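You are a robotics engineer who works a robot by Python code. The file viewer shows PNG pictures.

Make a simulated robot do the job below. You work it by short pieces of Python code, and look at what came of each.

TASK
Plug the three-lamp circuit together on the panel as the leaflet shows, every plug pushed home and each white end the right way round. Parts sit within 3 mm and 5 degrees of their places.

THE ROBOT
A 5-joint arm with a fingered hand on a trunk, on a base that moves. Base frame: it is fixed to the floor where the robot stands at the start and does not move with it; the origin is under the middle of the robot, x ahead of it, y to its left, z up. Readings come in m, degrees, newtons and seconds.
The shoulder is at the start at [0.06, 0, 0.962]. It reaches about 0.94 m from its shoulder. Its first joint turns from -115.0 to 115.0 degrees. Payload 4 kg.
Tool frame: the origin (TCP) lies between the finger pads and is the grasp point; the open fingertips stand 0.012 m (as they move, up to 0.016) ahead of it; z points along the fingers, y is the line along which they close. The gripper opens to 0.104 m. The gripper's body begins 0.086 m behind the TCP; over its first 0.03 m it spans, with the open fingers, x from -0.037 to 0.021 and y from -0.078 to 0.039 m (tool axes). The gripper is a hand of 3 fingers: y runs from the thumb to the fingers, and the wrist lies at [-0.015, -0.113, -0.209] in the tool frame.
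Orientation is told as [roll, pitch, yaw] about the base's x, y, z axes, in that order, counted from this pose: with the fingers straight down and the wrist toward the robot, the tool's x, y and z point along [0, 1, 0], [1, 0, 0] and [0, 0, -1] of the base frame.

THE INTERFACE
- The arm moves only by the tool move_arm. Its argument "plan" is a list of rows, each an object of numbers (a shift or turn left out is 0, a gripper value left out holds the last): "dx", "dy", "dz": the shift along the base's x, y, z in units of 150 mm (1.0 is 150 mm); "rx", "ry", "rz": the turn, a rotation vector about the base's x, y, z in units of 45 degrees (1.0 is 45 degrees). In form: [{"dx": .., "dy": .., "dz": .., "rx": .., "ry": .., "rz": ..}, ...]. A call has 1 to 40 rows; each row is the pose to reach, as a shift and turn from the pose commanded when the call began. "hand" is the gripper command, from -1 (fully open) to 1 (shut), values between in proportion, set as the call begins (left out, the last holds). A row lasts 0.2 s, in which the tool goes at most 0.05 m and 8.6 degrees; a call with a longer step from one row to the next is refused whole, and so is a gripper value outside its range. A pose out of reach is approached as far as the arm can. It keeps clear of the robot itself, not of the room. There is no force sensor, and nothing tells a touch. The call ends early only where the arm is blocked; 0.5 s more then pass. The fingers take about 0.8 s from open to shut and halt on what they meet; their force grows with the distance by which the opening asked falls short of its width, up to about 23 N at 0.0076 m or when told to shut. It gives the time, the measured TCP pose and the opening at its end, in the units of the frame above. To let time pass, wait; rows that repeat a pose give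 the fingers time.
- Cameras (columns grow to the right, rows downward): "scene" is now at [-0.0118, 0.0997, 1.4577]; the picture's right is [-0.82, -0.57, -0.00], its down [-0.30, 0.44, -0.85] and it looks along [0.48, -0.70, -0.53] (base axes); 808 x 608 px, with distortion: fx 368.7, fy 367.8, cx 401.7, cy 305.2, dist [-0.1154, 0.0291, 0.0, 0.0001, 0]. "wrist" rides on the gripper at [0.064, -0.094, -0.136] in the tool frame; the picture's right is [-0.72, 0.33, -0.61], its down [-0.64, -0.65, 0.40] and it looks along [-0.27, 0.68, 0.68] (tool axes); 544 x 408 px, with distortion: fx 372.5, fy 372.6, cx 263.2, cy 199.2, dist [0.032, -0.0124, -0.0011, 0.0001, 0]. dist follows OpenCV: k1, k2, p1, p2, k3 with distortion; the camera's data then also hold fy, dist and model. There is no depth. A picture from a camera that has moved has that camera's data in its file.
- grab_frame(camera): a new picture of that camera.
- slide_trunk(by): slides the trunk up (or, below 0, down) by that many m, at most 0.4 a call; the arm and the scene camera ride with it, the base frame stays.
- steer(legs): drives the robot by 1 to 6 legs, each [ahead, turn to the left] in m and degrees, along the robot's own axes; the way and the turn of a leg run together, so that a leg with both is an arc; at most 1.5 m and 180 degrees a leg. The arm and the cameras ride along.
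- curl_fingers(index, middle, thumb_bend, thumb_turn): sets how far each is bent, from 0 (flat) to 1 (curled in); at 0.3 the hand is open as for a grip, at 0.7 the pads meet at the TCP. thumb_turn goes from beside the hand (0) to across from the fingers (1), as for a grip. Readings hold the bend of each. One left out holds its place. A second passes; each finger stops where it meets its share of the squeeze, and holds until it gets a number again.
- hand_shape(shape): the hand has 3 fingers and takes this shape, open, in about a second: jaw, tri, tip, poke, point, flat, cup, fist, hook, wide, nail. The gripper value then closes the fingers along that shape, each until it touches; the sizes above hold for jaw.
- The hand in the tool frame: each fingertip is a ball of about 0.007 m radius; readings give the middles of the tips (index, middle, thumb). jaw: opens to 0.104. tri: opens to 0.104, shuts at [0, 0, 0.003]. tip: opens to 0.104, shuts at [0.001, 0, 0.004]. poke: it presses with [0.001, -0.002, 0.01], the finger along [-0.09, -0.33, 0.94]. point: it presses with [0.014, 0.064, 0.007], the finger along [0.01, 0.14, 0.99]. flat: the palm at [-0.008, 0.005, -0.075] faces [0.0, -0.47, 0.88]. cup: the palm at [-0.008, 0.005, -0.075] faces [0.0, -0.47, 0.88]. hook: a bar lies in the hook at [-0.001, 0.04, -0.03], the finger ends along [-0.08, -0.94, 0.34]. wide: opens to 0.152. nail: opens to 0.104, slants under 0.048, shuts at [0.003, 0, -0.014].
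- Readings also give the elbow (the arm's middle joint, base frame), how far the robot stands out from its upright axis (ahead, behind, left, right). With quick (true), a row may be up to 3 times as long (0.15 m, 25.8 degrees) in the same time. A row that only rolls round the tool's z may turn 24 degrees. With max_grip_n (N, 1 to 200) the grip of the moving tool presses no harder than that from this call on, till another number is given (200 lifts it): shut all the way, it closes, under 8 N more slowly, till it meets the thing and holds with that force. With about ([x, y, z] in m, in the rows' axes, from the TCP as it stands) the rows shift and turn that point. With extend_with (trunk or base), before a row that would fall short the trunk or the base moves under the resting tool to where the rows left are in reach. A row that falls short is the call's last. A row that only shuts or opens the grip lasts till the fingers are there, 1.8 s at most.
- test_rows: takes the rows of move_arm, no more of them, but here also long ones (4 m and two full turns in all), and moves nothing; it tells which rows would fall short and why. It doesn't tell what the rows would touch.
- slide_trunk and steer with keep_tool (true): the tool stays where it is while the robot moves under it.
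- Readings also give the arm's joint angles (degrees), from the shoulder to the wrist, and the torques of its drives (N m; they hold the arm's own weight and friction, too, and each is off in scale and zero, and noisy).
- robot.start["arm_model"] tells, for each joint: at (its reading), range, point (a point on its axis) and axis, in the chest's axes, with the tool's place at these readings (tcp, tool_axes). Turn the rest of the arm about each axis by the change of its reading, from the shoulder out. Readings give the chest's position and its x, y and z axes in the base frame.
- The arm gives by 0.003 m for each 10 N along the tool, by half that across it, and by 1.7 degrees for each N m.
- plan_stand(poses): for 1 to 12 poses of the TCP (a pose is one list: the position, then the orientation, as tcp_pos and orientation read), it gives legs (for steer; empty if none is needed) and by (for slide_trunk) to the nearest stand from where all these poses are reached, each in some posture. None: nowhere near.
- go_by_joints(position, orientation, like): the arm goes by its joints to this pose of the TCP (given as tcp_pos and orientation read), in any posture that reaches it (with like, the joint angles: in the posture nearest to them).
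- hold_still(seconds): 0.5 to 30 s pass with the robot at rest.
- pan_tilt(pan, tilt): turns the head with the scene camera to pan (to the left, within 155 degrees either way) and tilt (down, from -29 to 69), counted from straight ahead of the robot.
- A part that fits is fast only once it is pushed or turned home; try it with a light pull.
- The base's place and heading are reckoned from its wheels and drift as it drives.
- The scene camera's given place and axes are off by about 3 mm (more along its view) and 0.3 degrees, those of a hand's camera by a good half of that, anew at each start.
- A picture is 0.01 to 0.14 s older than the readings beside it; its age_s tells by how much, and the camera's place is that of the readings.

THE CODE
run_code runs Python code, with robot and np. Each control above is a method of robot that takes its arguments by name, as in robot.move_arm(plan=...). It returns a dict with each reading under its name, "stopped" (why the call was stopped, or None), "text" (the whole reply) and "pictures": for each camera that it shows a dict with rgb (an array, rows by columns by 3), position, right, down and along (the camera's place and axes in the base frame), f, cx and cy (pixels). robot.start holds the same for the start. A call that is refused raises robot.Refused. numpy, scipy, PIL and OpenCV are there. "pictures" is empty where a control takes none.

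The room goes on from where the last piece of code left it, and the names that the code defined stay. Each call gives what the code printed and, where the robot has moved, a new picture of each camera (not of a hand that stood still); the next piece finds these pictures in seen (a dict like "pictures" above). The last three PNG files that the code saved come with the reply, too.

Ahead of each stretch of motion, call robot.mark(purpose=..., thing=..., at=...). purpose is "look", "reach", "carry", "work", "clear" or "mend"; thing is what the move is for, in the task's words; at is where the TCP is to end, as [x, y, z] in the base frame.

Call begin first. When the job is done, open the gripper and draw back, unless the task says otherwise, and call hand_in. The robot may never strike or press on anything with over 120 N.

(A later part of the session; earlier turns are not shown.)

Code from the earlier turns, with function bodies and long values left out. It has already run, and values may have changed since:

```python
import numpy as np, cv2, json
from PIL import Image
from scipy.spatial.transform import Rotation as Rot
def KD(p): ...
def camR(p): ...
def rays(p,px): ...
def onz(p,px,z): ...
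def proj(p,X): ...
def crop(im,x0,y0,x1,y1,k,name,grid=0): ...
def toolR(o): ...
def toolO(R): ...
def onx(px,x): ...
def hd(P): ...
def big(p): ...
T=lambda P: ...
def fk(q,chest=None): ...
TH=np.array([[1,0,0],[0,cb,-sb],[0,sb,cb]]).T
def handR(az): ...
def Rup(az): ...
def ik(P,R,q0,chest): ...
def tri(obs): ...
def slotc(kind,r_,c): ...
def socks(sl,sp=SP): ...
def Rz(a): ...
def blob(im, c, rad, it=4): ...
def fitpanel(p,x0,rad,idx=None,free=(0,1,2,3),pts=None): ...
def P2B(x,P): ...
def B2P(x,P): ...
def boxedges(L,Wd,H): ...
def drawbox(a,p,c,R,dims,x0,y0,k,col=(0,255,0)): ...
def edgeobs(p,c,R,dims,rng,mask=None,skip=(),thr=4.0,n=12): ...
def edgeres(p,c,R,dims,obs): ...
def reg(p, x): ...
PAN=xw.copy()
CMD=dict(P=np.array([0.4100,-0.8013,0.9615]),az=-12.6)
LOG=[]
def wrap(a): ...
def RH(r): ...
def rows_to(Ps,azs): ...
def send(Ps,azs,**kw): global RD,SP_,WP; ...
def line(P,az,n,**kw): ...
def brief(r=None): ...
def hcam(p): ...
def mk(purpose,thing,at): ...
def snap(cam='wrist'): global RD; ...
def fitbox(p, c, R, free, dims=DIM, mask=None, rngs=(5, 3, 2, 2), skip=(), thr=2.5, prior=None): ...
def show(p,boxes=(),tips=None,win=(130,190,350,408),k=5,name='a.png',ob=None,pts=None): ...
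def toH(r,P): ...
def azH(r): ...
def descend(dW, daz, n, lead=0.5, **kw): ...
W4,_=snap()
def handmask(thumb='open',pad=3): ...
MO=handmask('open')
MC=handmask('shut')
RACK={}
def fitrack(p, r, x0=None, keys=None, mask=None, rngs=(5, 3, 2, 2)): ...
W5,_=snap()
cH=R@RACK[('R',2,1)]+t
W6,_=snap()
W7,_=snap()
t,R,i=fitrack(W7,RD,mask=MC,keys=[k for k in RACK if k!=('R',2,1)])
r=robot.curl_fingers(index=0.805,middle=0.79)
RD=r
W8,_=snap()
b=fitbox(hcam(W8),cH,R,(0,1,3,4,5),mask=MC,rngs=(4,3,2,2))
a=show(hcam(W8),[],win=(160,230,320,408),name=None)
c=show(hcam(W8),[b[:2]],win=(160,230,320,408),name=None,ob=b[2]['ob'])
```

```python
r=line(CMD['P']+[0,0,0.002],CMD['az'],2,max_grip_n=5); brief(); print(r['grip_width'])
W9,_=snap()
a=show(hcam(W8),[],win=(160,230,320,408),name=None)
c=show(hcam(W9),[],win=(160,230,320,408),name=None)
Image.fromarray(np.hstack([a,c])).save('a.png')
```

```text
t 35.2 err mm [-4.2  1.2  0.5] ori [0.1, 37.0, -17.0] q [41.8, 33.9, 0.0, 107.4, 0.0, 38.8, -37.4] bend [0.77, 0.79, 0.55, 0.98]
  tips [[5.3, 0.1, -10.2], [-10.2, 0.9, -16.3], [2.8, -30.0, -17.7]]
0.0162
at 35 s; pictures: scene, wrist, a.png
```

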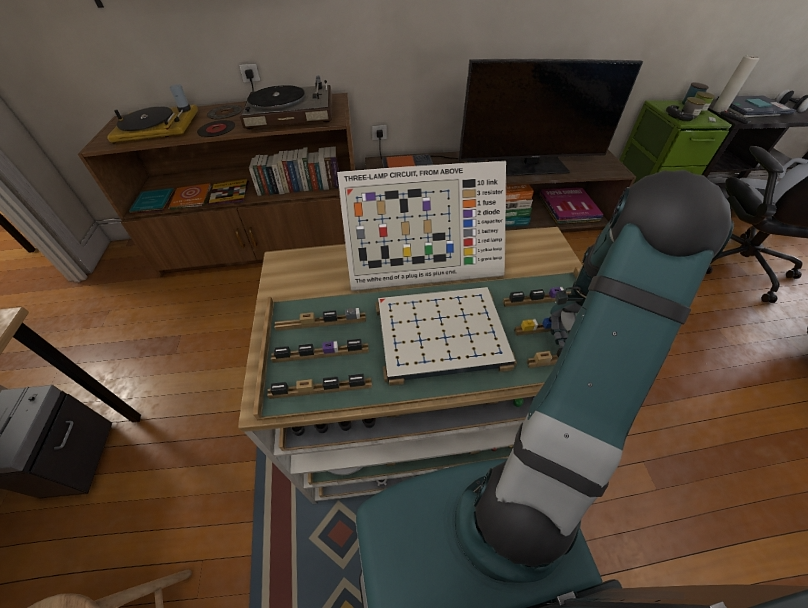

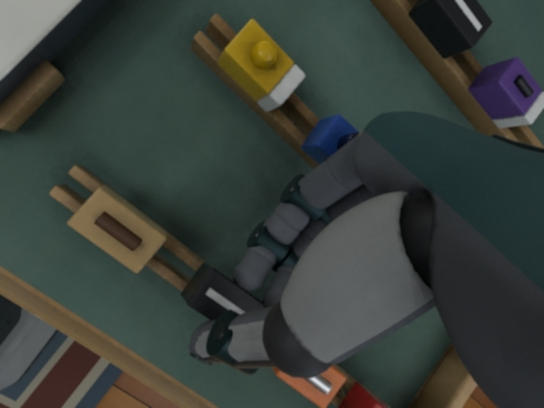

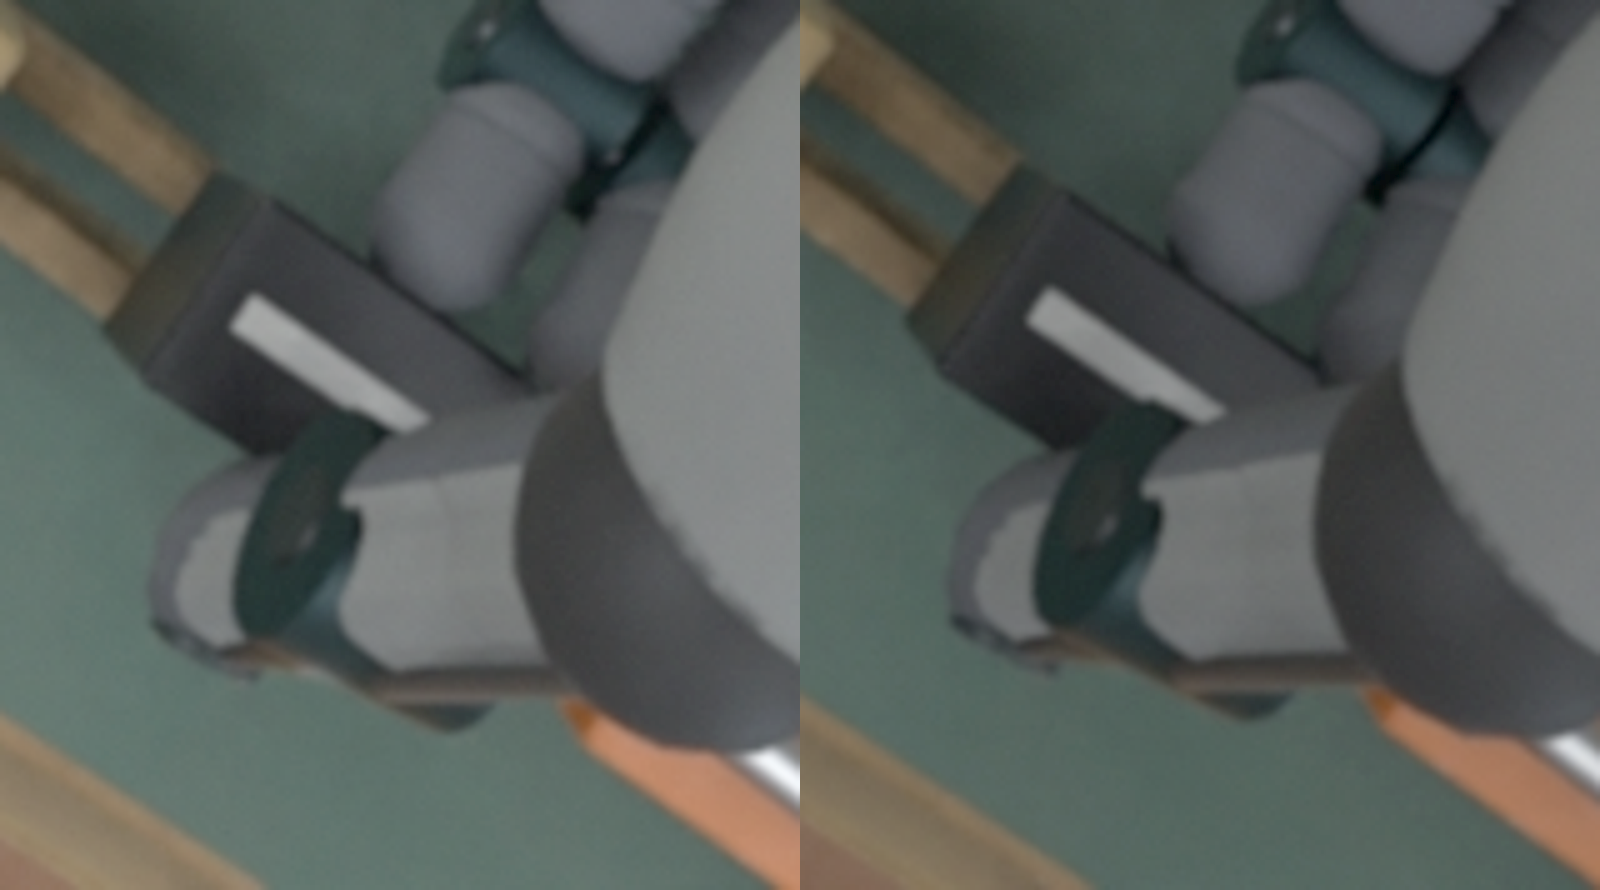

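```python
r=robot.curl_fingers(thumb_bend=0.49); RD=r; brief(); print(r['grip_width'])
W10,_=snap()
def tiltH(R):
    # lean of the plug in the hand: about x (top toward fingers +), about h, yaw
    z=R[:,2]; e=R[:,0]*np.sign(R[0,0])
    return np.degrees([np.arcsin(z[1]),np.arcsin(z[0]),np.arctan2(-e[1],e[0])]).round(1)
for W_ in (W9,W10):
    b=fitbox(hcam(W_),[0.004,-0.0155,-0.018],R@Rot.from_euler('xz',[-5,3],degrees=True).as_matrix(),(0,1,2,3,4,5),mask=MC,rngs=(4,3,2,2),prior=np.array([.01,.01,.3,.01,.05,.01])); print(b[0]*1000,tiltH(b[1]),b[2]['n'],b[2]['med'])
a=show(hcam(W10),[],win=(160,230,320,408),name=None)
c=show(hcam(W10),[b[:2]],win=(160,230,320,408),name=None,ob=b[2]['ob'])
Image.fromarray(np.hstack([a,c])).save('a.png')
```

```text
t 36.1 err mm [-3.8  0.7  0.8] ori [0.1, 37.1, -17.0] q [41.8, 33.9, 0.0, 107.4, 0.0, 38.8, -37.5] bend [0.77, 0.79, 0.51, 0.99]
  tips [[5.3, 0.1, -10.2], [-10.2, 0.9, -16.3], [1.8, -35.0, -21.9]]
0.0221
[  1.5307 -15.1792  -8.5984] [ 6.9 -1.2  2.7] 53 0.12
[  3.1206 -16.3335 -12.0057] [-1.9 -1.5  4. ] 62 0.2
at 36 s; pictures: scene, wrist, a.png
```

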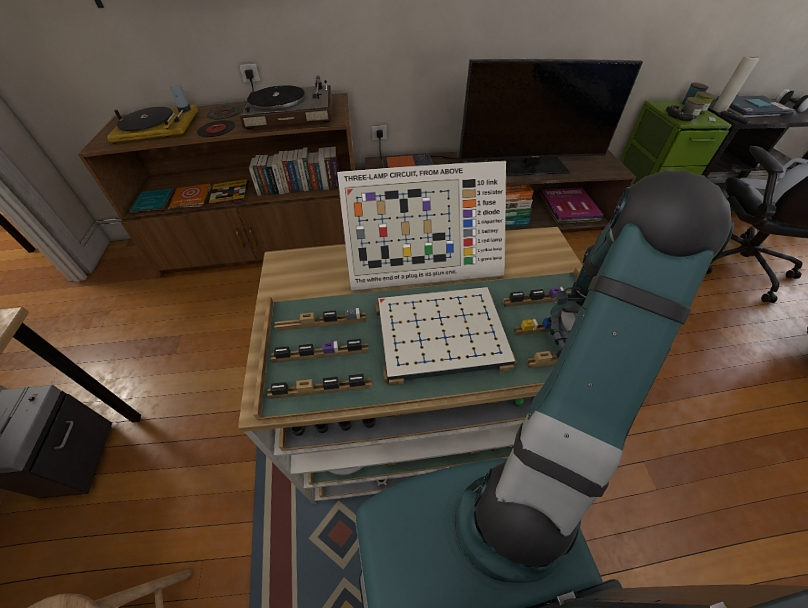

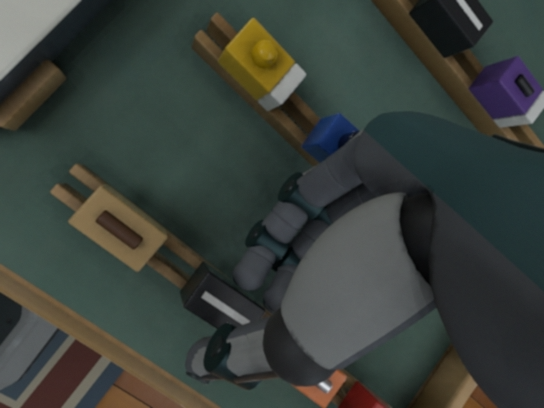

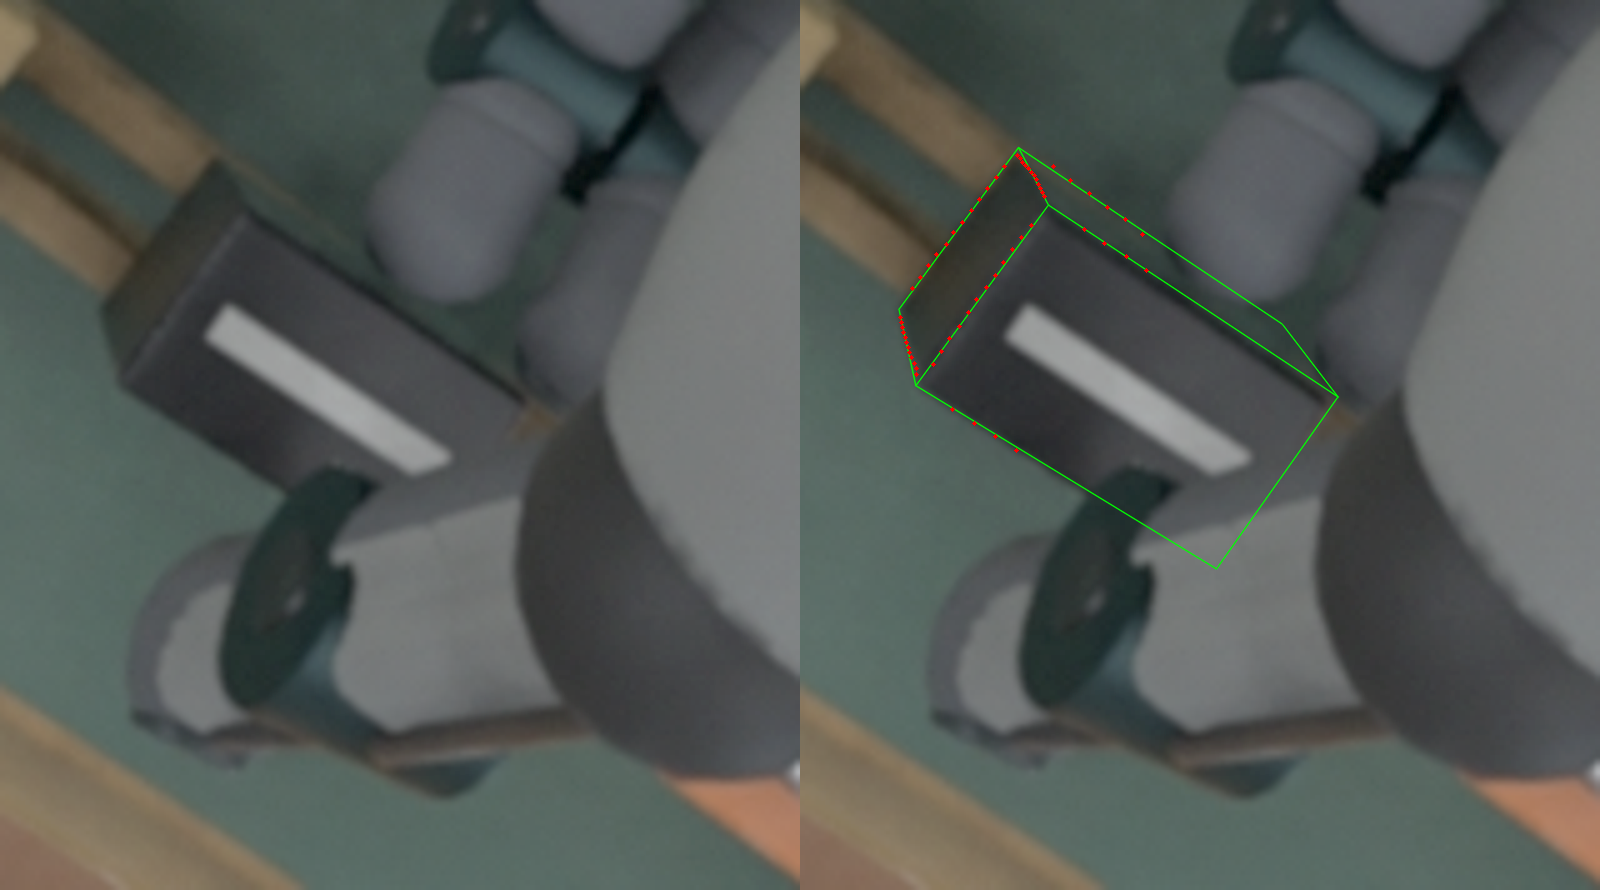

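```python
mk('mend','link that slid back into its rack',CMD['P'])
r=robot.hold_still(seconds=0.6); RD=r; brief(); print(r['grip_width'],r['fingertips'])
W11,_=snap()
t,R,i=fitrack(W11,RD,mask=MO,keys=[k for k in RACK if k!=('R',2,1)]); cH=R@RACK[('R',2,1)]+t; print(i['x'],cH*1000)
b=fitbox(hcam(W11),cH,R,(0,1,5),mask=MC,rngs=(4,3,2,2)); print(b[0]*1000,tiltH(b[1]),b[2]['n'],b[2]['med'])
a=show(hcam(W11),[],np.array(RD['fingertips'])@TH,win=(160,230,320,408),name=None)
c=show(hcam(W11),[b[:2]],win=(160,230,320,408),name=None,ob=b[2]['ob'])
Image.fromarray(np.hstack([a,c])).save('a.png')
```

```text
t 36.7 err mm [-3.7  0.7  0.7] ori [0.1, 37.1, -17.0] q [41.8, 33.9, 0.0, 107.4, 0.0, 38.8, -37.5] bend [0.77, 0.79, 0.53, 0.99]
  tips [[5.3, 0.1, -10.2], [-10.2, 0.9, -16.3], [2.5, -34.4, -20.2]]
0.0214 [[0.0053, -0.006, -0.0082], [-0.0102, -0.0091, -0.0136], [0.0025, -0.0396, 0.0046]]
[ 0.3765  0.5566  0.8223 -0.1258] [  4.0768 -17.0707 -12.7425]
[  3.3126 -16.1001 -12.7425] [-0.1  0.1  4.4] 62 0.4
at 37 s; pictures: scene, wrist, a.png
```

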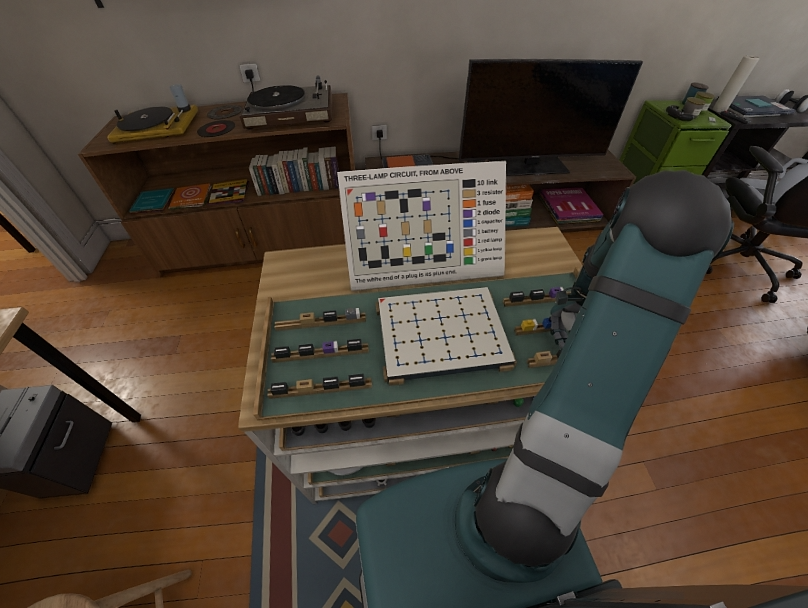

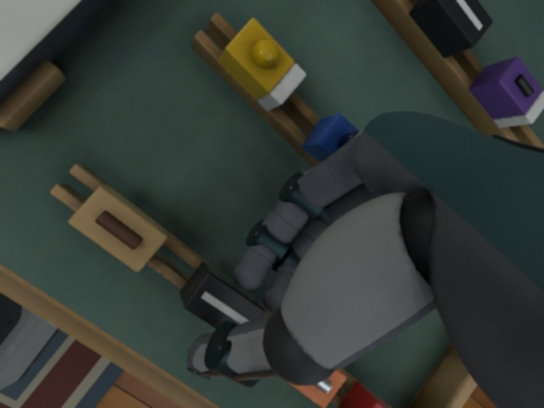

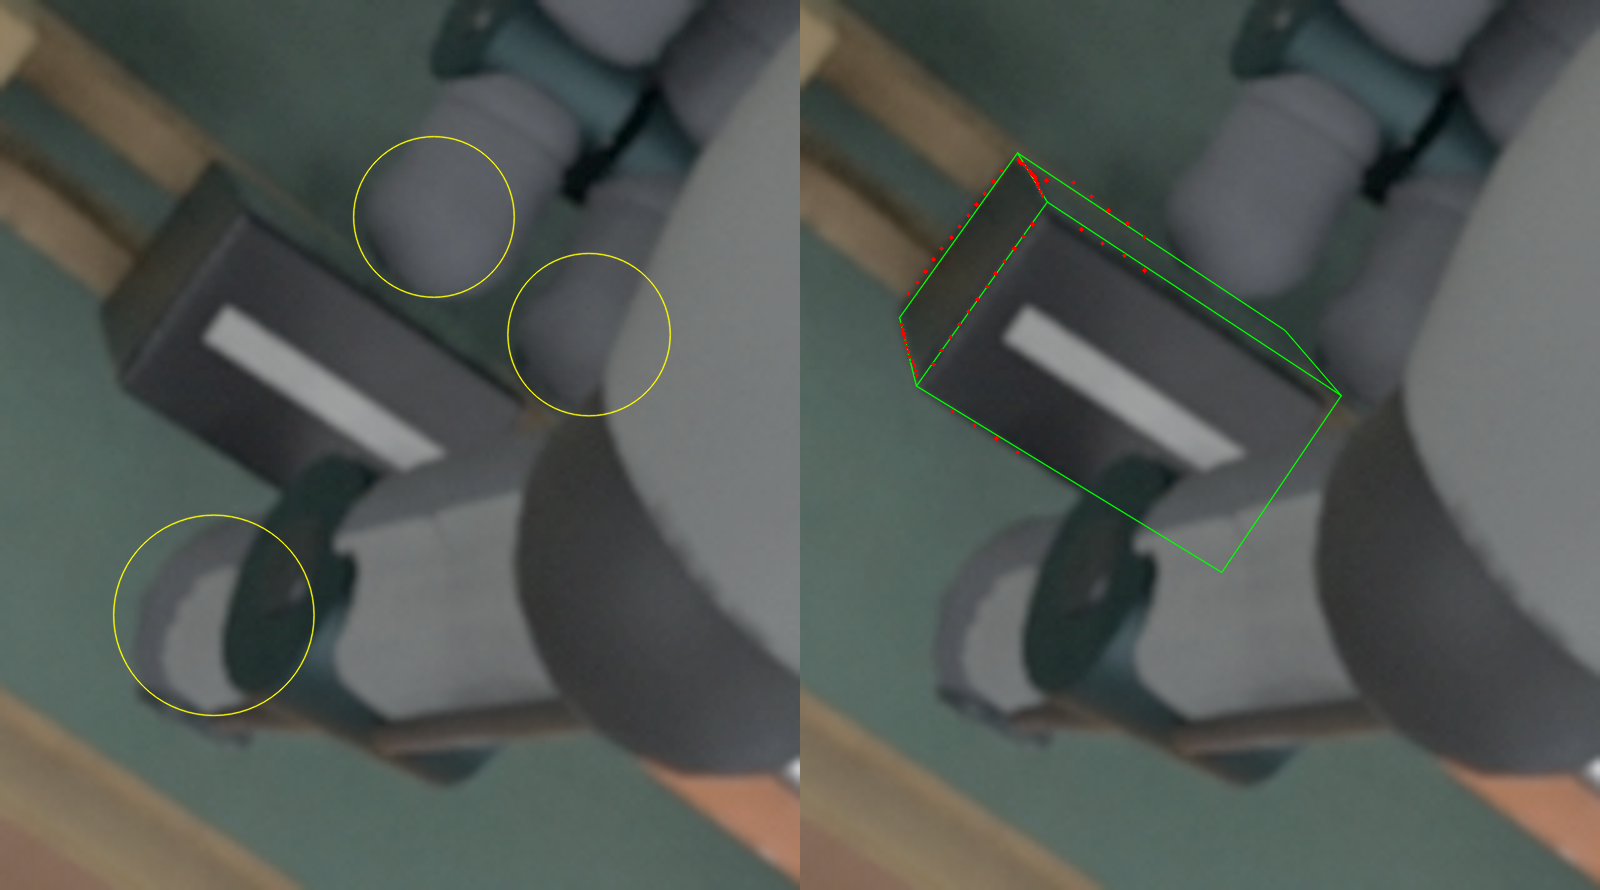

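```python
r=descend(RH(RD)@np.array([0,0.0017,0.0]),0,1,lead=1,max_grip_n=200)
r=robot.curl_fingers(index=0.79,middle=0.78,thumb_bend=0.41); RD=r; brief()
r=descend(RH(RD)@np.array([0,0.0,0.0085]),0,2,lead=1); brief()
W12,_=snap()
t,R,i=fitrack(W12,RD,mask=MO,keys=[k for k in RACK if k!=('R',2,1)]); cH=R@RACK[('R',2,1)]+t; print(i['x'],cH*1000)
b=fitbox(hcam(W12),cH+[-.0007,.001,0],R@Rz(4),(0,1,3,5),mask=MO,rngs=(4,3,2,2)); print(b[0]*1000,tiltH(b[1]),b[2]['n'],b[2]['med'])
a=show(hcam(W12),[],np.array(RD['fingertips'])@TH,win=(160,230,320,408),name=None)
c=show(hcam(W12),[b[:2]],win=(160,230,320,408),name=None,ob=b[2]['ob'])
Image.fromarray(np.hstack([a,c])).save('a.png')
```

```text
t 38.1 err mm [-3.5  0.9  1.1] ori [0.1, 37.1, -17.0] q [41.7, 34.1, 0.0, 107.0, 0.0, 39.0, -37.4] bend [0.79, 0.78, 0.46, 1.0]
  tips [[4.8, -1.0, -16.3], [-10.0, 0.2, -14.2], [1.0, -38.4, -25.0]]
t 39.0 err mm [-6.2  2.3  2.4] ori [-0.6, 36.5, -17.3] q [41.8, 34.5, 0.0, 107.7, 0.0, 37.2, -37.4] bend [0.79, 0.78, 0.46, 1.0]
  tips [[4.8, -1.0, -16.3], [-10.0, 0.2, -14.2], [1.0, -38.4, -25.0]]
[ 1.552  -0.4209  1.6569  0.1186] [  4.235  -16.671  -18.9091]
[  3.3987 -16.707  -18.9091] [-2.1 -0.7  4.2] 65 0.34
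at 39 s; pictures: scene, wrist, a.png
```

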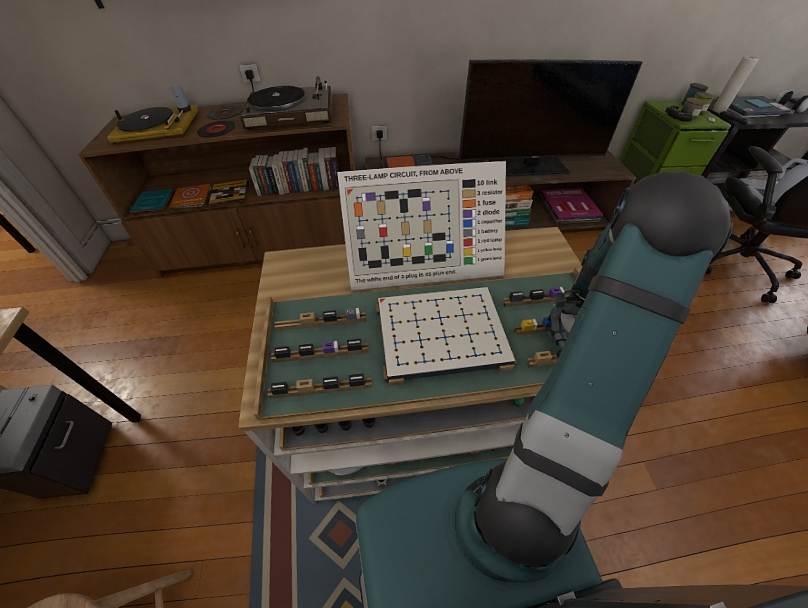

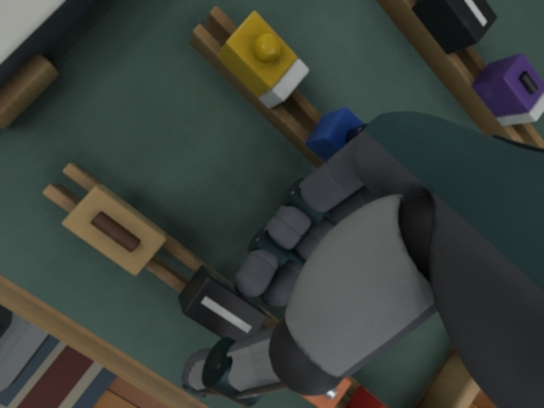

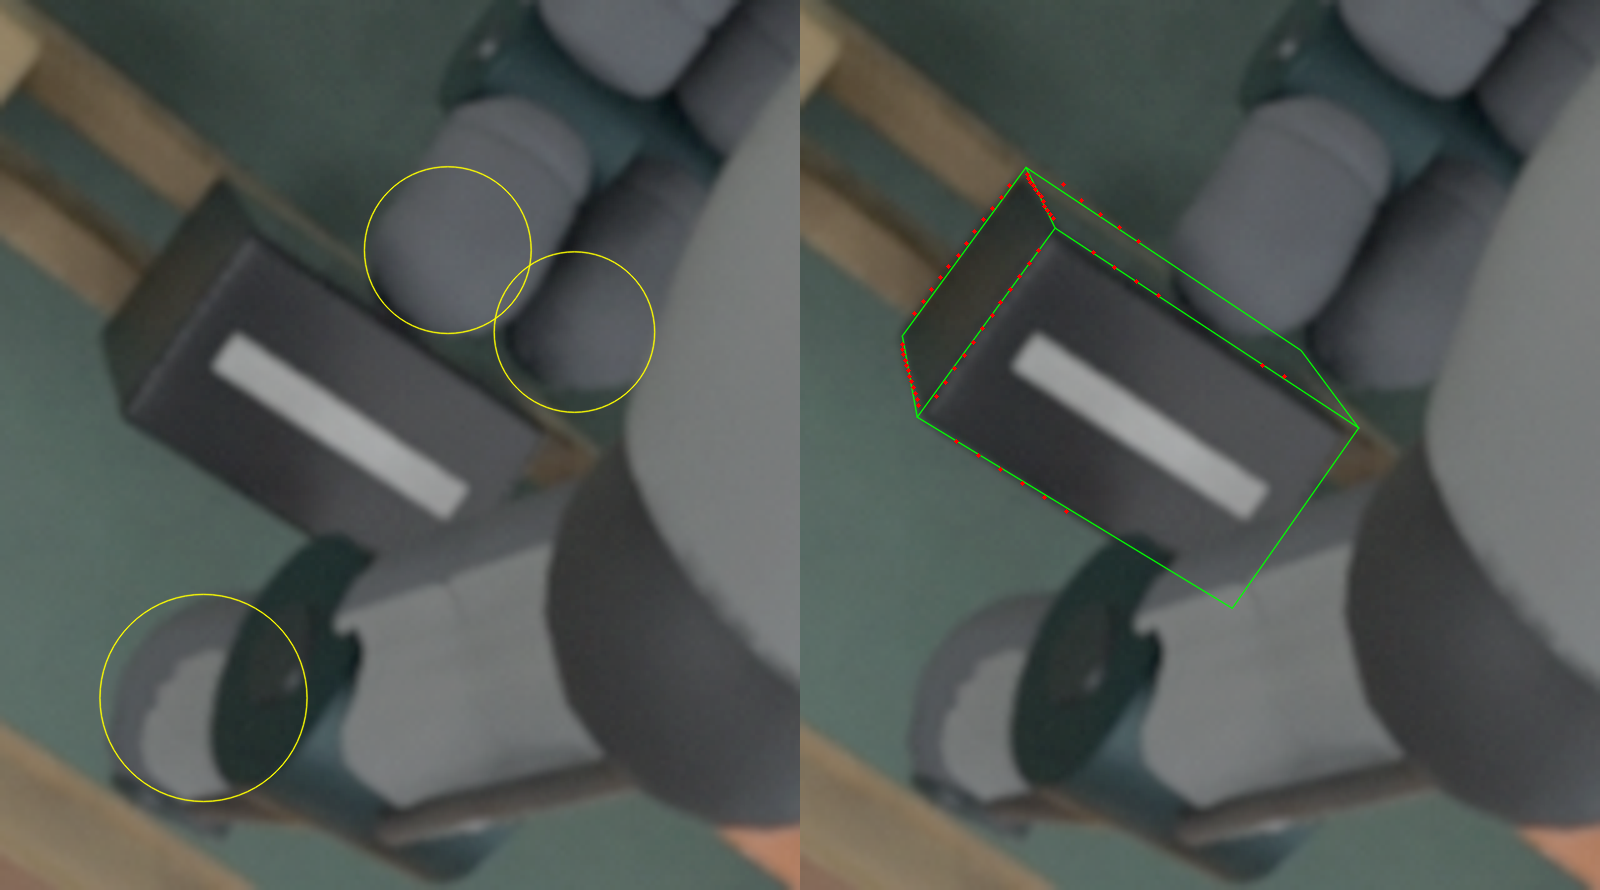

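```python
out=[]
for W_,rr in ((W4,LOG[1][2]),(W5,LOG[2][2]),(W7,LOG[3][2]),(W12,RD)):
    t,R_,i=fitrack(W_,rr,mask=MO,keys=[k for k in RACK if k not in(('R',2,1),('R',1,1))])
    print((R_@RACK[('R',1,1)]+t)*1000,rr['joint torques'])
    out.append(show(hcam(W_),[(R_@RACK[('R',1,1)]+t,R_)],win=(280,90,400,190),k=6,name=None))
Image.fromarray(np.vstack([np.hstack(out[:2]),np.hstack(out[2:])])).save('a.png')
crop(seen['scene']['rgb'],500,270,610,380,9,'b.png');
```

```text
[  3.5973  71.5347 -15.9326] [0.52, -14.49, 0.27, -4.92, 0.34, -0.04, 0.05]
[  4.2255  73.487  -19.675 ] [-0.34, -13.91, -0.09, -5.18, 0.37, -0.58, 0.12]
[  4.1583  71.9562 -15.5033] [0.76, -16.04, -0.17, -5.31, 0.38, 0.61, 0.05]
[  4.4817  73.3252 -18.1113] [-1.11, -13.91, -0.18, -6.28, 0.38, -0.85, 0.16]
at 39 s; pictures: a.png, b.png
```

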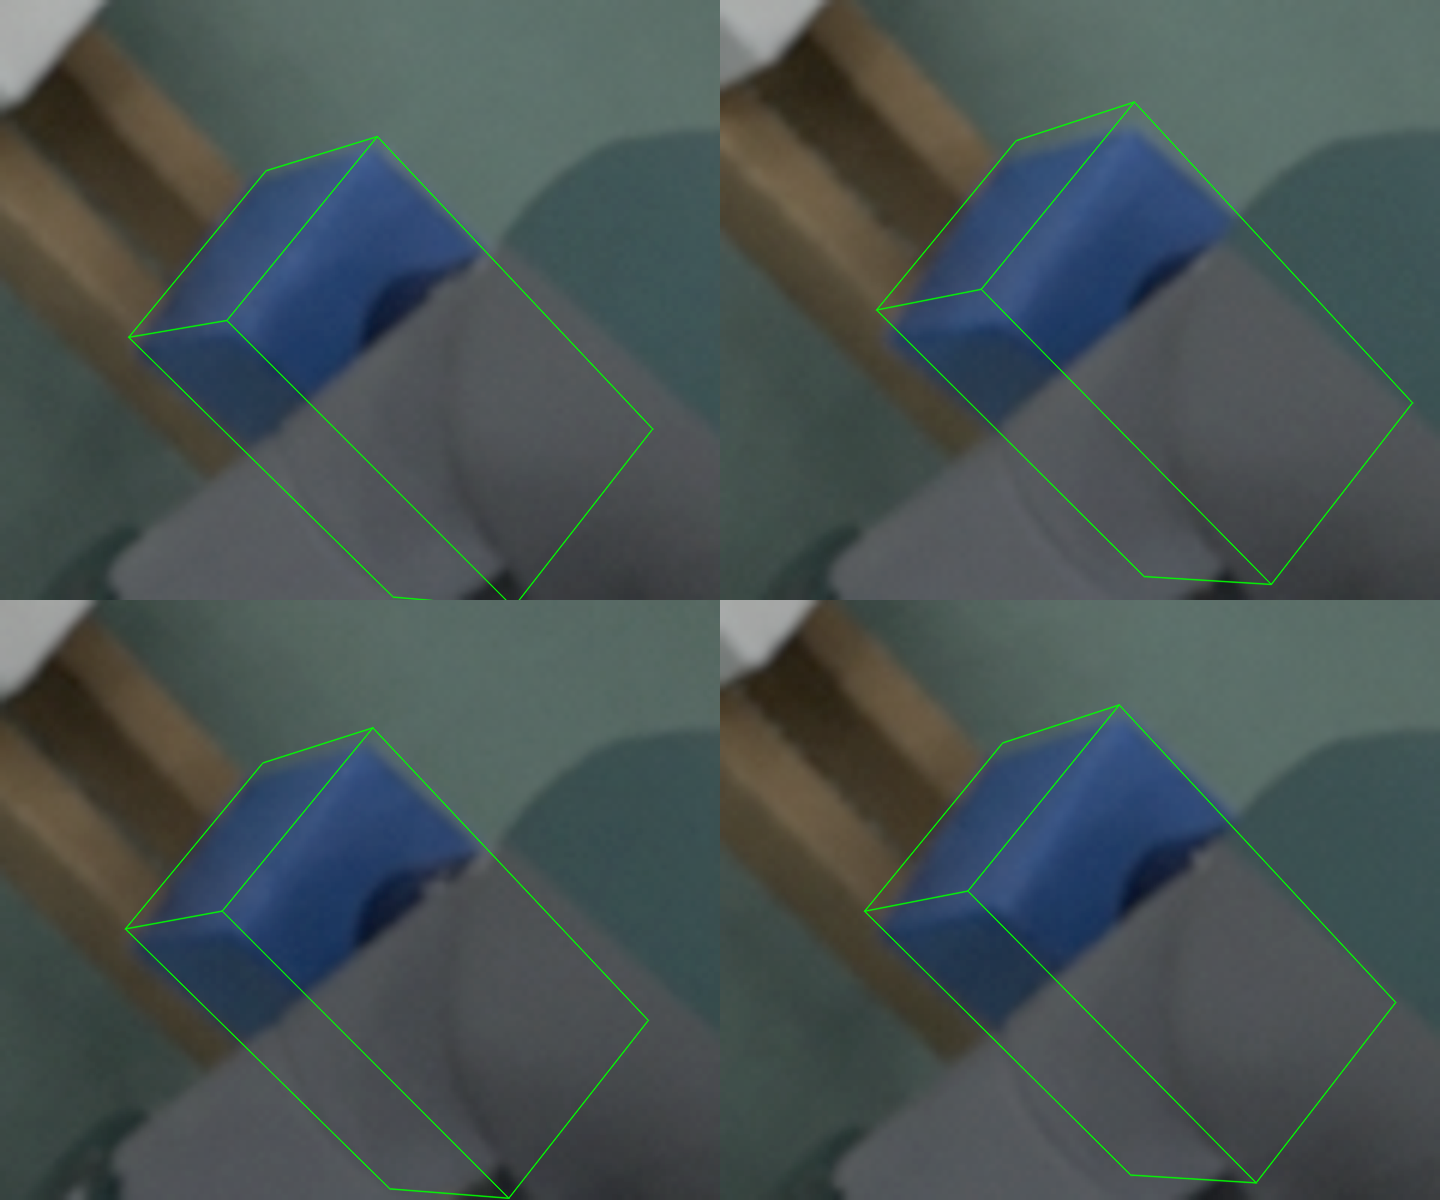

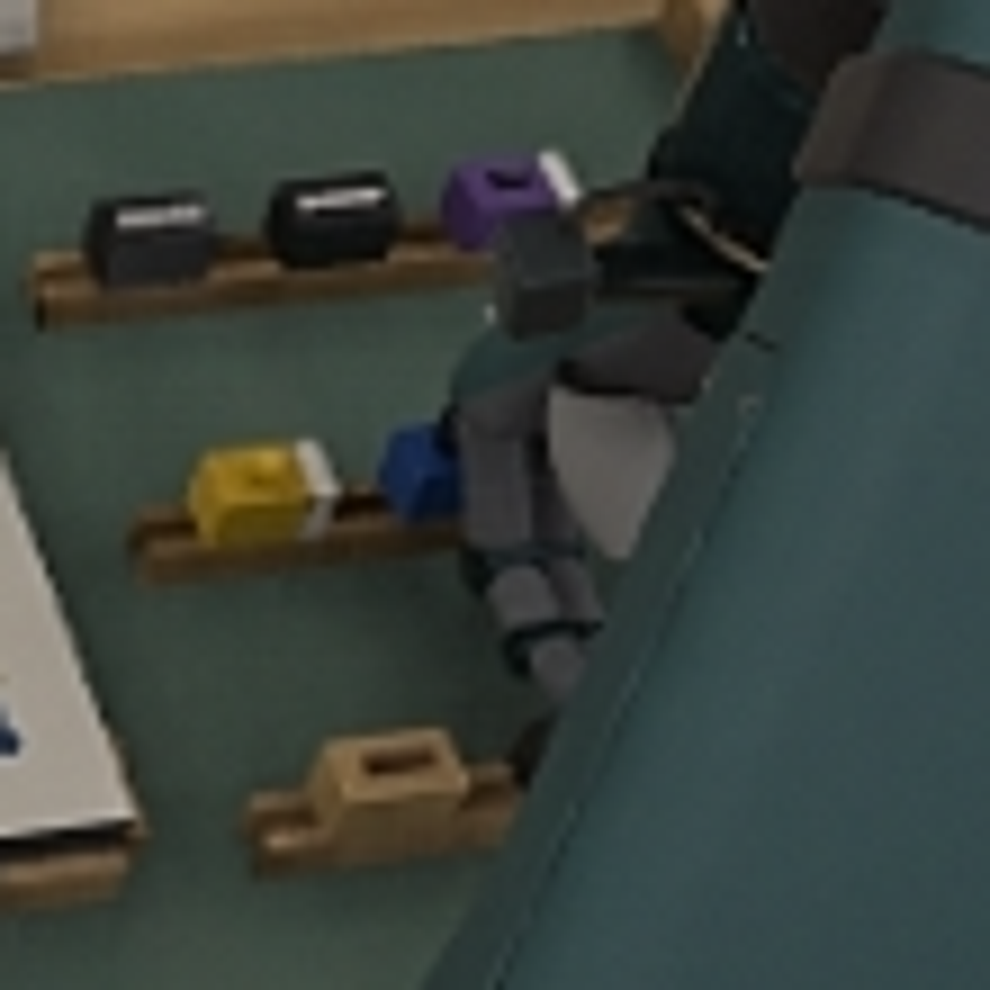

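```python
r=robot.curl_fingers(thumb_bend=0.485); RD=r; brief()
W13,_=snap()
mk('carry','link to the bottom row, right',P2B(PAN,slotc('H',3,3)))
r=line(CMD['P']+[0,0,0.009],CMD['az'],2); brief()
W14,_=snap()
t,R,i=fitrack(W14,RD,mask=MO,keys=[k for k in RACK if k not in(('R',2,1),('R',1,1))]); print((R@RACK[('R',2,1)]+t)*1000)
out=[]
for W_ in (W13,W14):
    b=fitbox(hcam(W_),[0.0035,-0.016,-0.018],R@Rz(4),(0,1,3,4,5),mask=MC,rngs=(4,3,2,2),prior=np.array([.01,.01,.3,.01,.05,.01])); print(b[0]*1000,tiltH(b[1]),b[2]['n'],b[2]['med'])
    out.append(show(hcam(W_),[b[:2]],win=(160,230,320,408),name=None,ob=b[2]['ob']))
Image.fromarray(np.hstack(out)).save('a.png')
```

```text
t 40.7 err mm [-4.8  0.5  4.2] ori [-0.2, 36.8, -17.5] q [41.8, 34.6, 0.0, 107.4, 0.0, 37.7, -37.1] bend [0.79, 0.77, 0.33, 1.0]
  tips [[3.7, -1.9, -14.9], [-10.0, 2.7, -11.7], [-1.4, -34.0, -19.9]]
t 41.5 err mm [-4.   1.7  3.1] ori [0.0, 37.0, -16.9] q [41.7, 33.9, 0.0, 107.1, 0.0, 39.0, -37.4] bend [0.79, 0.78, 0.47, 1.0]
  tips [[5.2, -1.5, -16.5], [-9.8, 1.0, -13.1], [-3.8, -38.0, -24.0]]
[  3.933  -18.8797 -11.8667]
[  2.8798 -17.33   -18.    ] [-1.7 -1.7  4.4] 64 0.24
[  3.8032 -16.4293 -18.    ] [ 2.3 -0.2  3.9] 56 0.21
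at 42 s; pictures: scene, wrist, a.png
```

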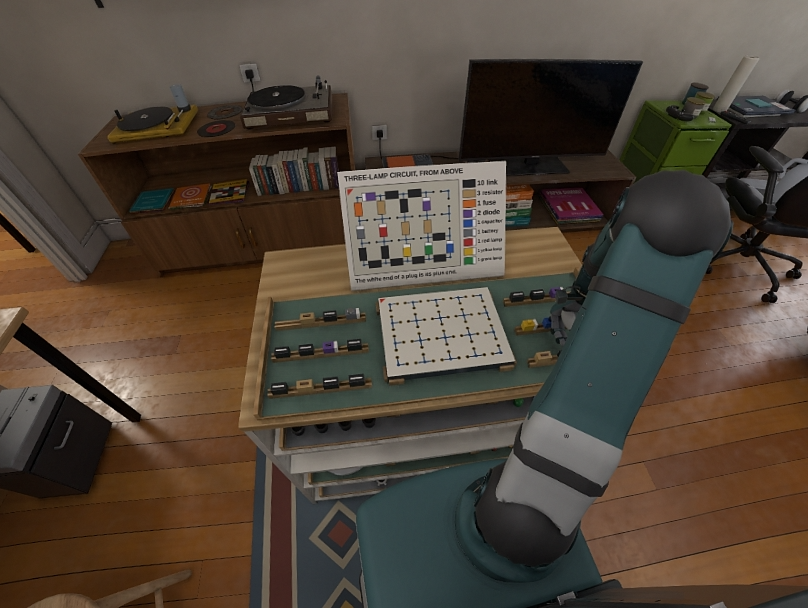

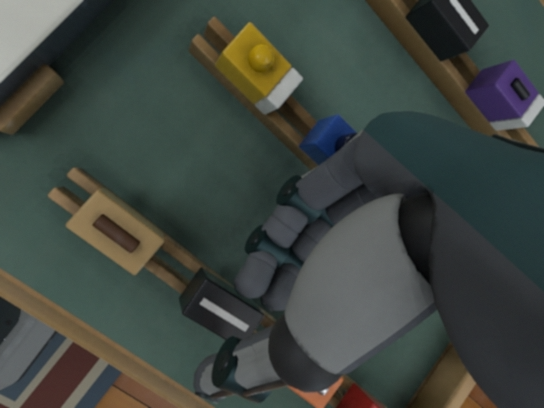

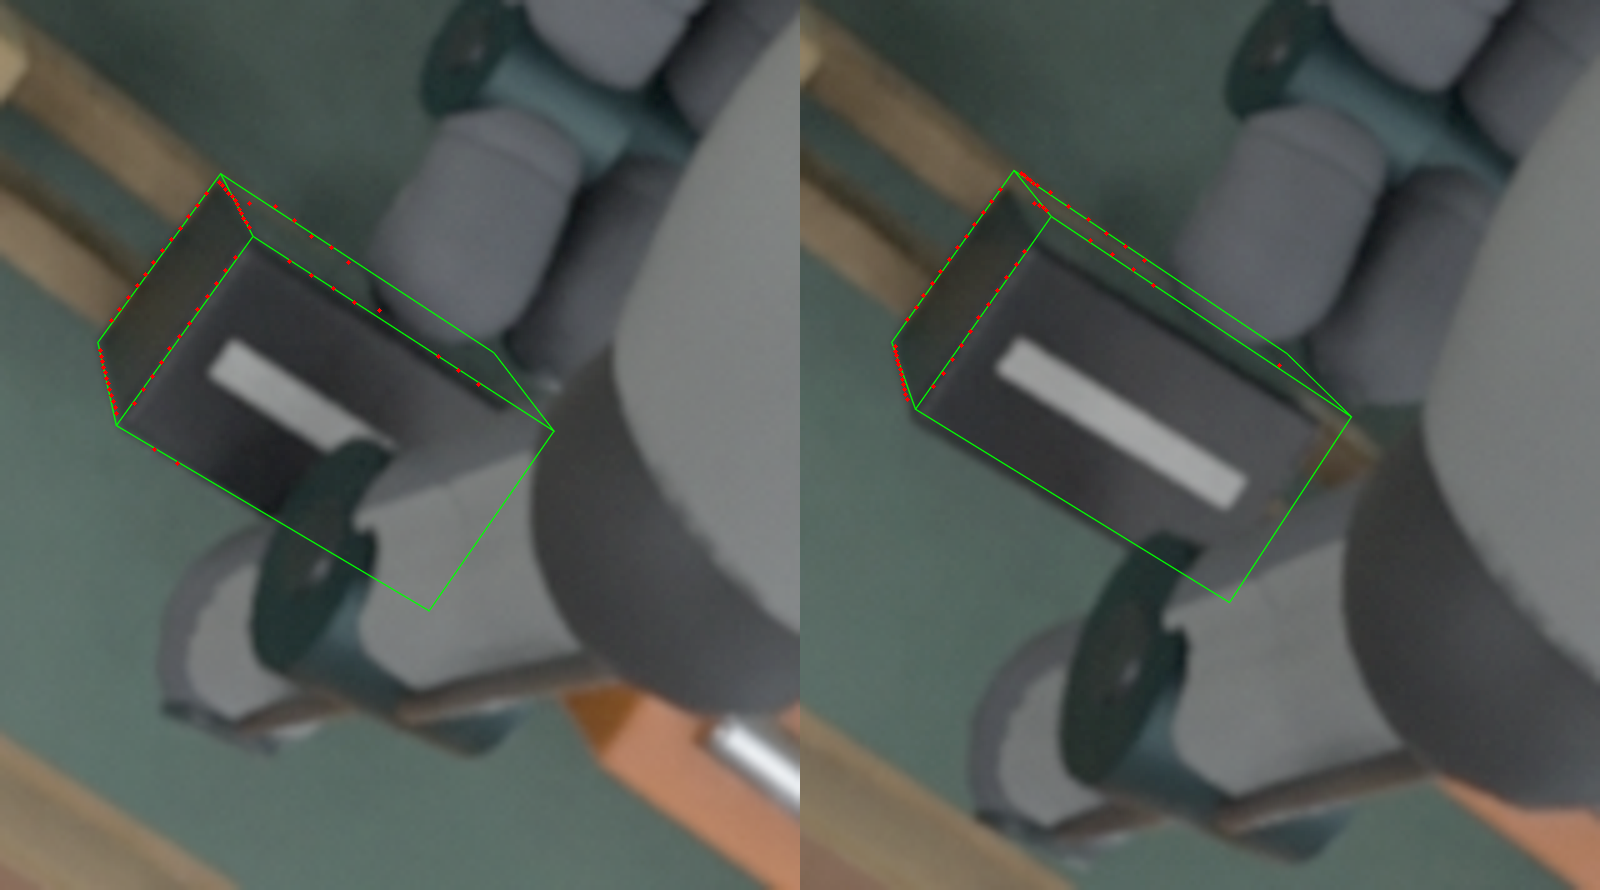

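```python
mk('mend','link left in its rack',CMD['P'])
for k in range(3):
    r=robot.hold_still(seconds=0.5); RD=r; print(r['clock'],r['bend'],(np.array(r['fingertips'])@TH*1000).round(1).tolist(),r['fingertips'][2],r['grip_width'],r['shape'])
print(r['text'])
```

```text
42.0 [0.79, 0.78, 0.46, 1.0] [[5.2, -1.5, -16.5], [-9.8, 1.0, -13.1], [-5.0, -37.8, -24.8]] [-0.005, -0.0451, 0.0029] 0.0238 fingers
42.5 [0.79, 0.78, 0.46, 1.0] [[5.2, -1.5, -16.5], [-9.8, 1.0, -13.1], [-5.0, -37.8, -24.8]] [-0.005, -0.0451, 0.0029] 0.0238 fingers
43.0 [0.79, 0.78, 0.46, 1.0] [[5.2, -1.5, -16.5], [-9.8, 1.0, -13.1], [-5.0, -37.8, -24.8]] [-0.005, -0.0451, 0.0029] 0.0238 fingers
clock: 43.0
tcp_pos: [0.4019, -0.8152, 0.8206]
orientation: [0.2, 37.1, -17.0]
grip_width: 0.0238
shape: fingers
bend: [0.79, 0.78, 0.46, 1.0]
fingertips: [[0.0052, -0.0111, -0.0123], [-0.0098, -0.0071, -0.011], [-0.005, -0.0451, 0.0029]]
joint angles: [41.7, 33.9, 0.0, 107.1, 0.0, 39.0, -37.4]
joint torques: [0.96, -15.68, -0.12, -5.42, 0.31, 0.28, 0.06]
elbow: [0.2867, -0.6359, 1.3028]
trunk travel left (down, up): [-0.555, 0.435]
robot x, y, heading: [0.1011, -0.4452, -12.6]
stands out: [0.472, 0.286, 0.326, 0.373]
chest position: [0.0979, -0.4439, 1.0466]
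chest axes: [[0.9758, -0.2188, 0.0], [0.2188, 0.9758, 0.0], [0.0, 0.0, 1.0]]
head pan, tilt: [-11.9, 50.1]
at 43 s; pictures: scene, wrist
```

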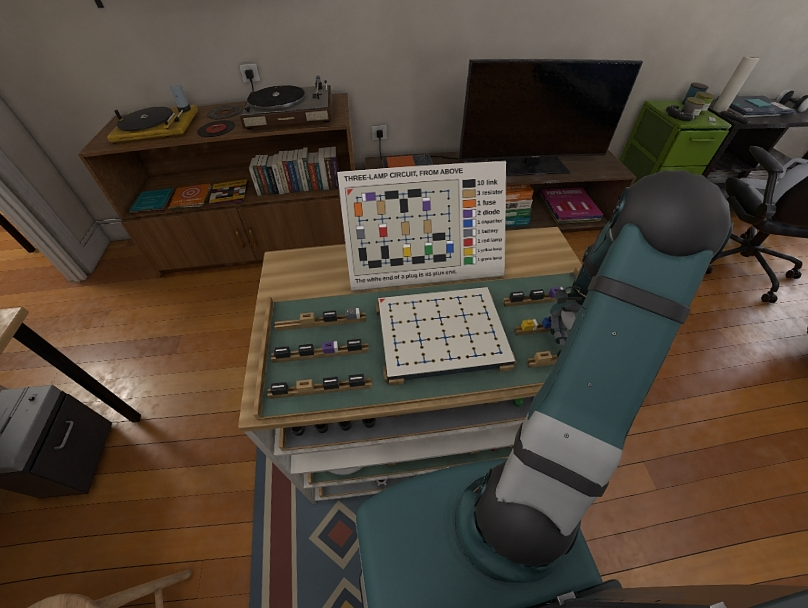

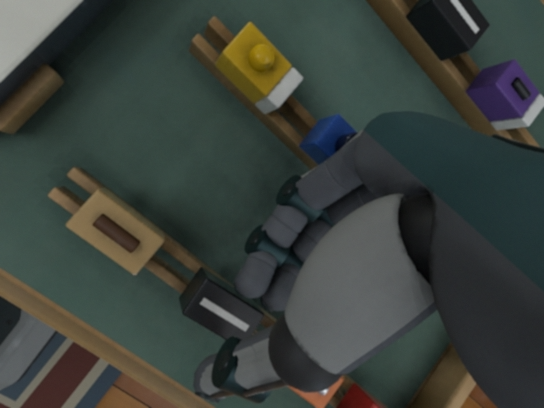

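```python
r=robot.curl_fingers(index=0.785,middle=0.775,thumb_bend=0.42,thumb_turn=0.97); RD=r; brief()
r=descend(RH(RD)@np.array([0,-0.0005,0.0075]),0,3,lead=1,max_grip_n=4); brief(); print(r['joint torques'])
W15,_=snap()
t,R,i=fitrack(W15,RD,mask=MO,keys=[k for k in RACK if k not in(('R',2,1),('R',1,1))]); cH=R@RACK[('R',2,1)]+t; print(cH*1000)
b=fitbox(hcam(W15),cH+[-.0007,0,0],R@Rz(4),(0,1,3,5),mask=MO,rngs=(4,3,2,2)); print(b[0]*1000,tiltH(b[1]),b[2]['n'],b[2]['med'])
show(hcam(W15),[b[:2]],np.array(RD['fingertips'])@TH,win=(160,230,320,408));
```

```text
t 44.1 err mm [-4.1  1.7  2.9] ori [0.2, 37.1, -17.0] q [41.7, 33.9, 0.0, 107.1, 0.0, 39.0, -37.4] bend [0.78, 0.77, 0.49, 0.97]
  tips [[5.0, -2.1, -14.1], [-9.5, 1.5, -11.8], [4.6, -38.4, -25.0]]
t 45.0 err mm [-5.2  1.3  2.5] ori [-0.1, 36.8, -16.9] q [41.8, 34.6, 0.0, 107.4, 0.0, 37.9, -37.4] bend [0.78, 0.77, 0.53, 0.97]
  tips [[5.0, -2.1, -14.1], [-9.9, 0.1, -12.7], [4.1, -37.6, -24.5]]
[-0.51, -14.23, -0.32, -5.44, 0.37, -0.12, 0.2]
[  4.17   -17.7774 -18.7251]
[  2.1247 -18.4715 -18.7251] [-6.2 -0.6  5. ] 68 0.44
at 45 s; pictures: scene, wrist, a.png
```

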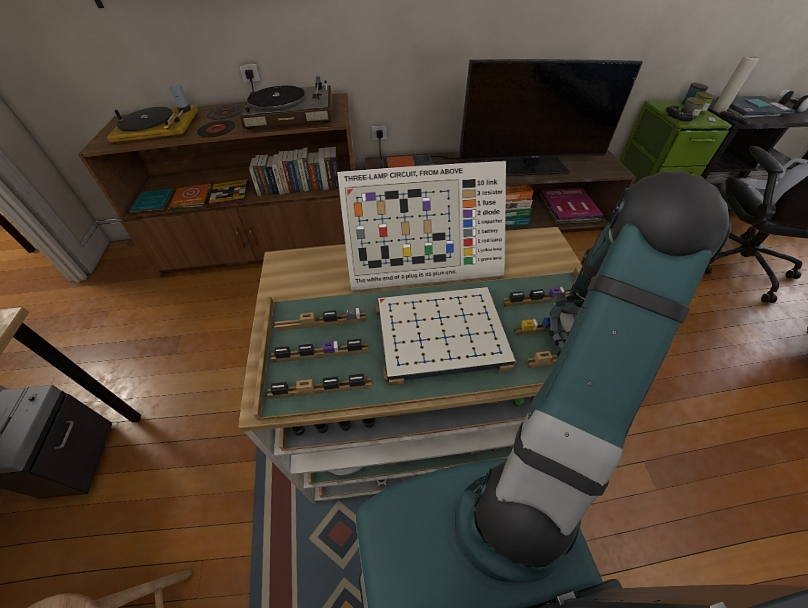

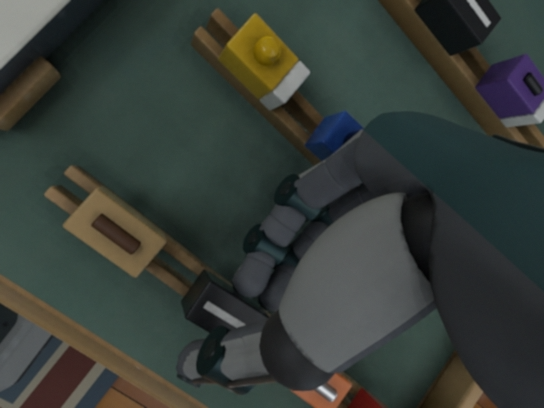

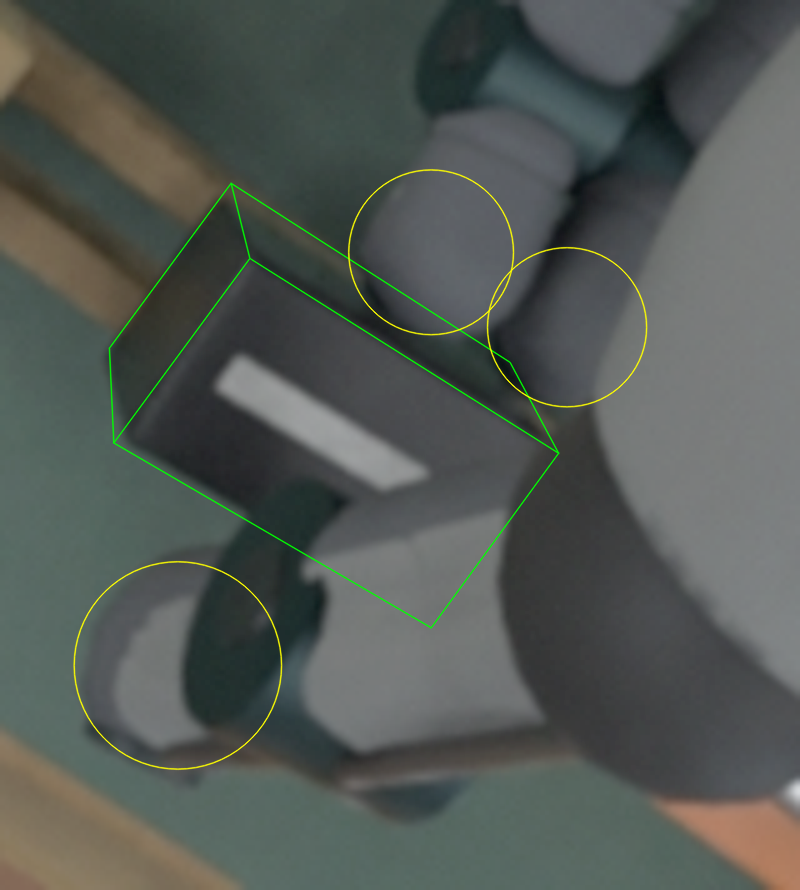

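```python
r=robot.curl_fingers(thumb_bend=0.56,thumb_turn=0.97); RD=r; brief()
W16,_=snap()
r=robot.hold_still(seconds=0.5); RD=r; brief()
W17,_=snap()
out=[show(hcam(W_),[],win=(160,230,320,408),name=None) for W_ in (W16,W17)]
Image.fromarray(np.hstack(out)).save('a.png')
```

```text
t 46.1 err mm [-5.   1.1  2.4] ori [-0.3, 36.8, -17.0] q [41.8, 34.6, 0.0, 107.5, 0.0, 37.7, -37.4] bend [0.78, 0.77, 0.55, 0.98]
  tips [[5.0, -1.0, -13.5], [-9.9, 0.1, -12.7], [3.6, -32.8, -21.2]]
t 46.6 err mm [-5.   1.1  2.5] ori [-0.3, 36.8, -17.0] q [41.8, 34.6, 0.0, 107.5, 0.0, 37.8, -37.4] bend [0.78, 0.77, 0.55, 0.98]
  tips [[5.0, -1.0, -13.5], [-9.9, 0.1, -12.7], [3.6, -32.8, -21.2]]
at 47 s; pictures: scene, wrist, a.png
```

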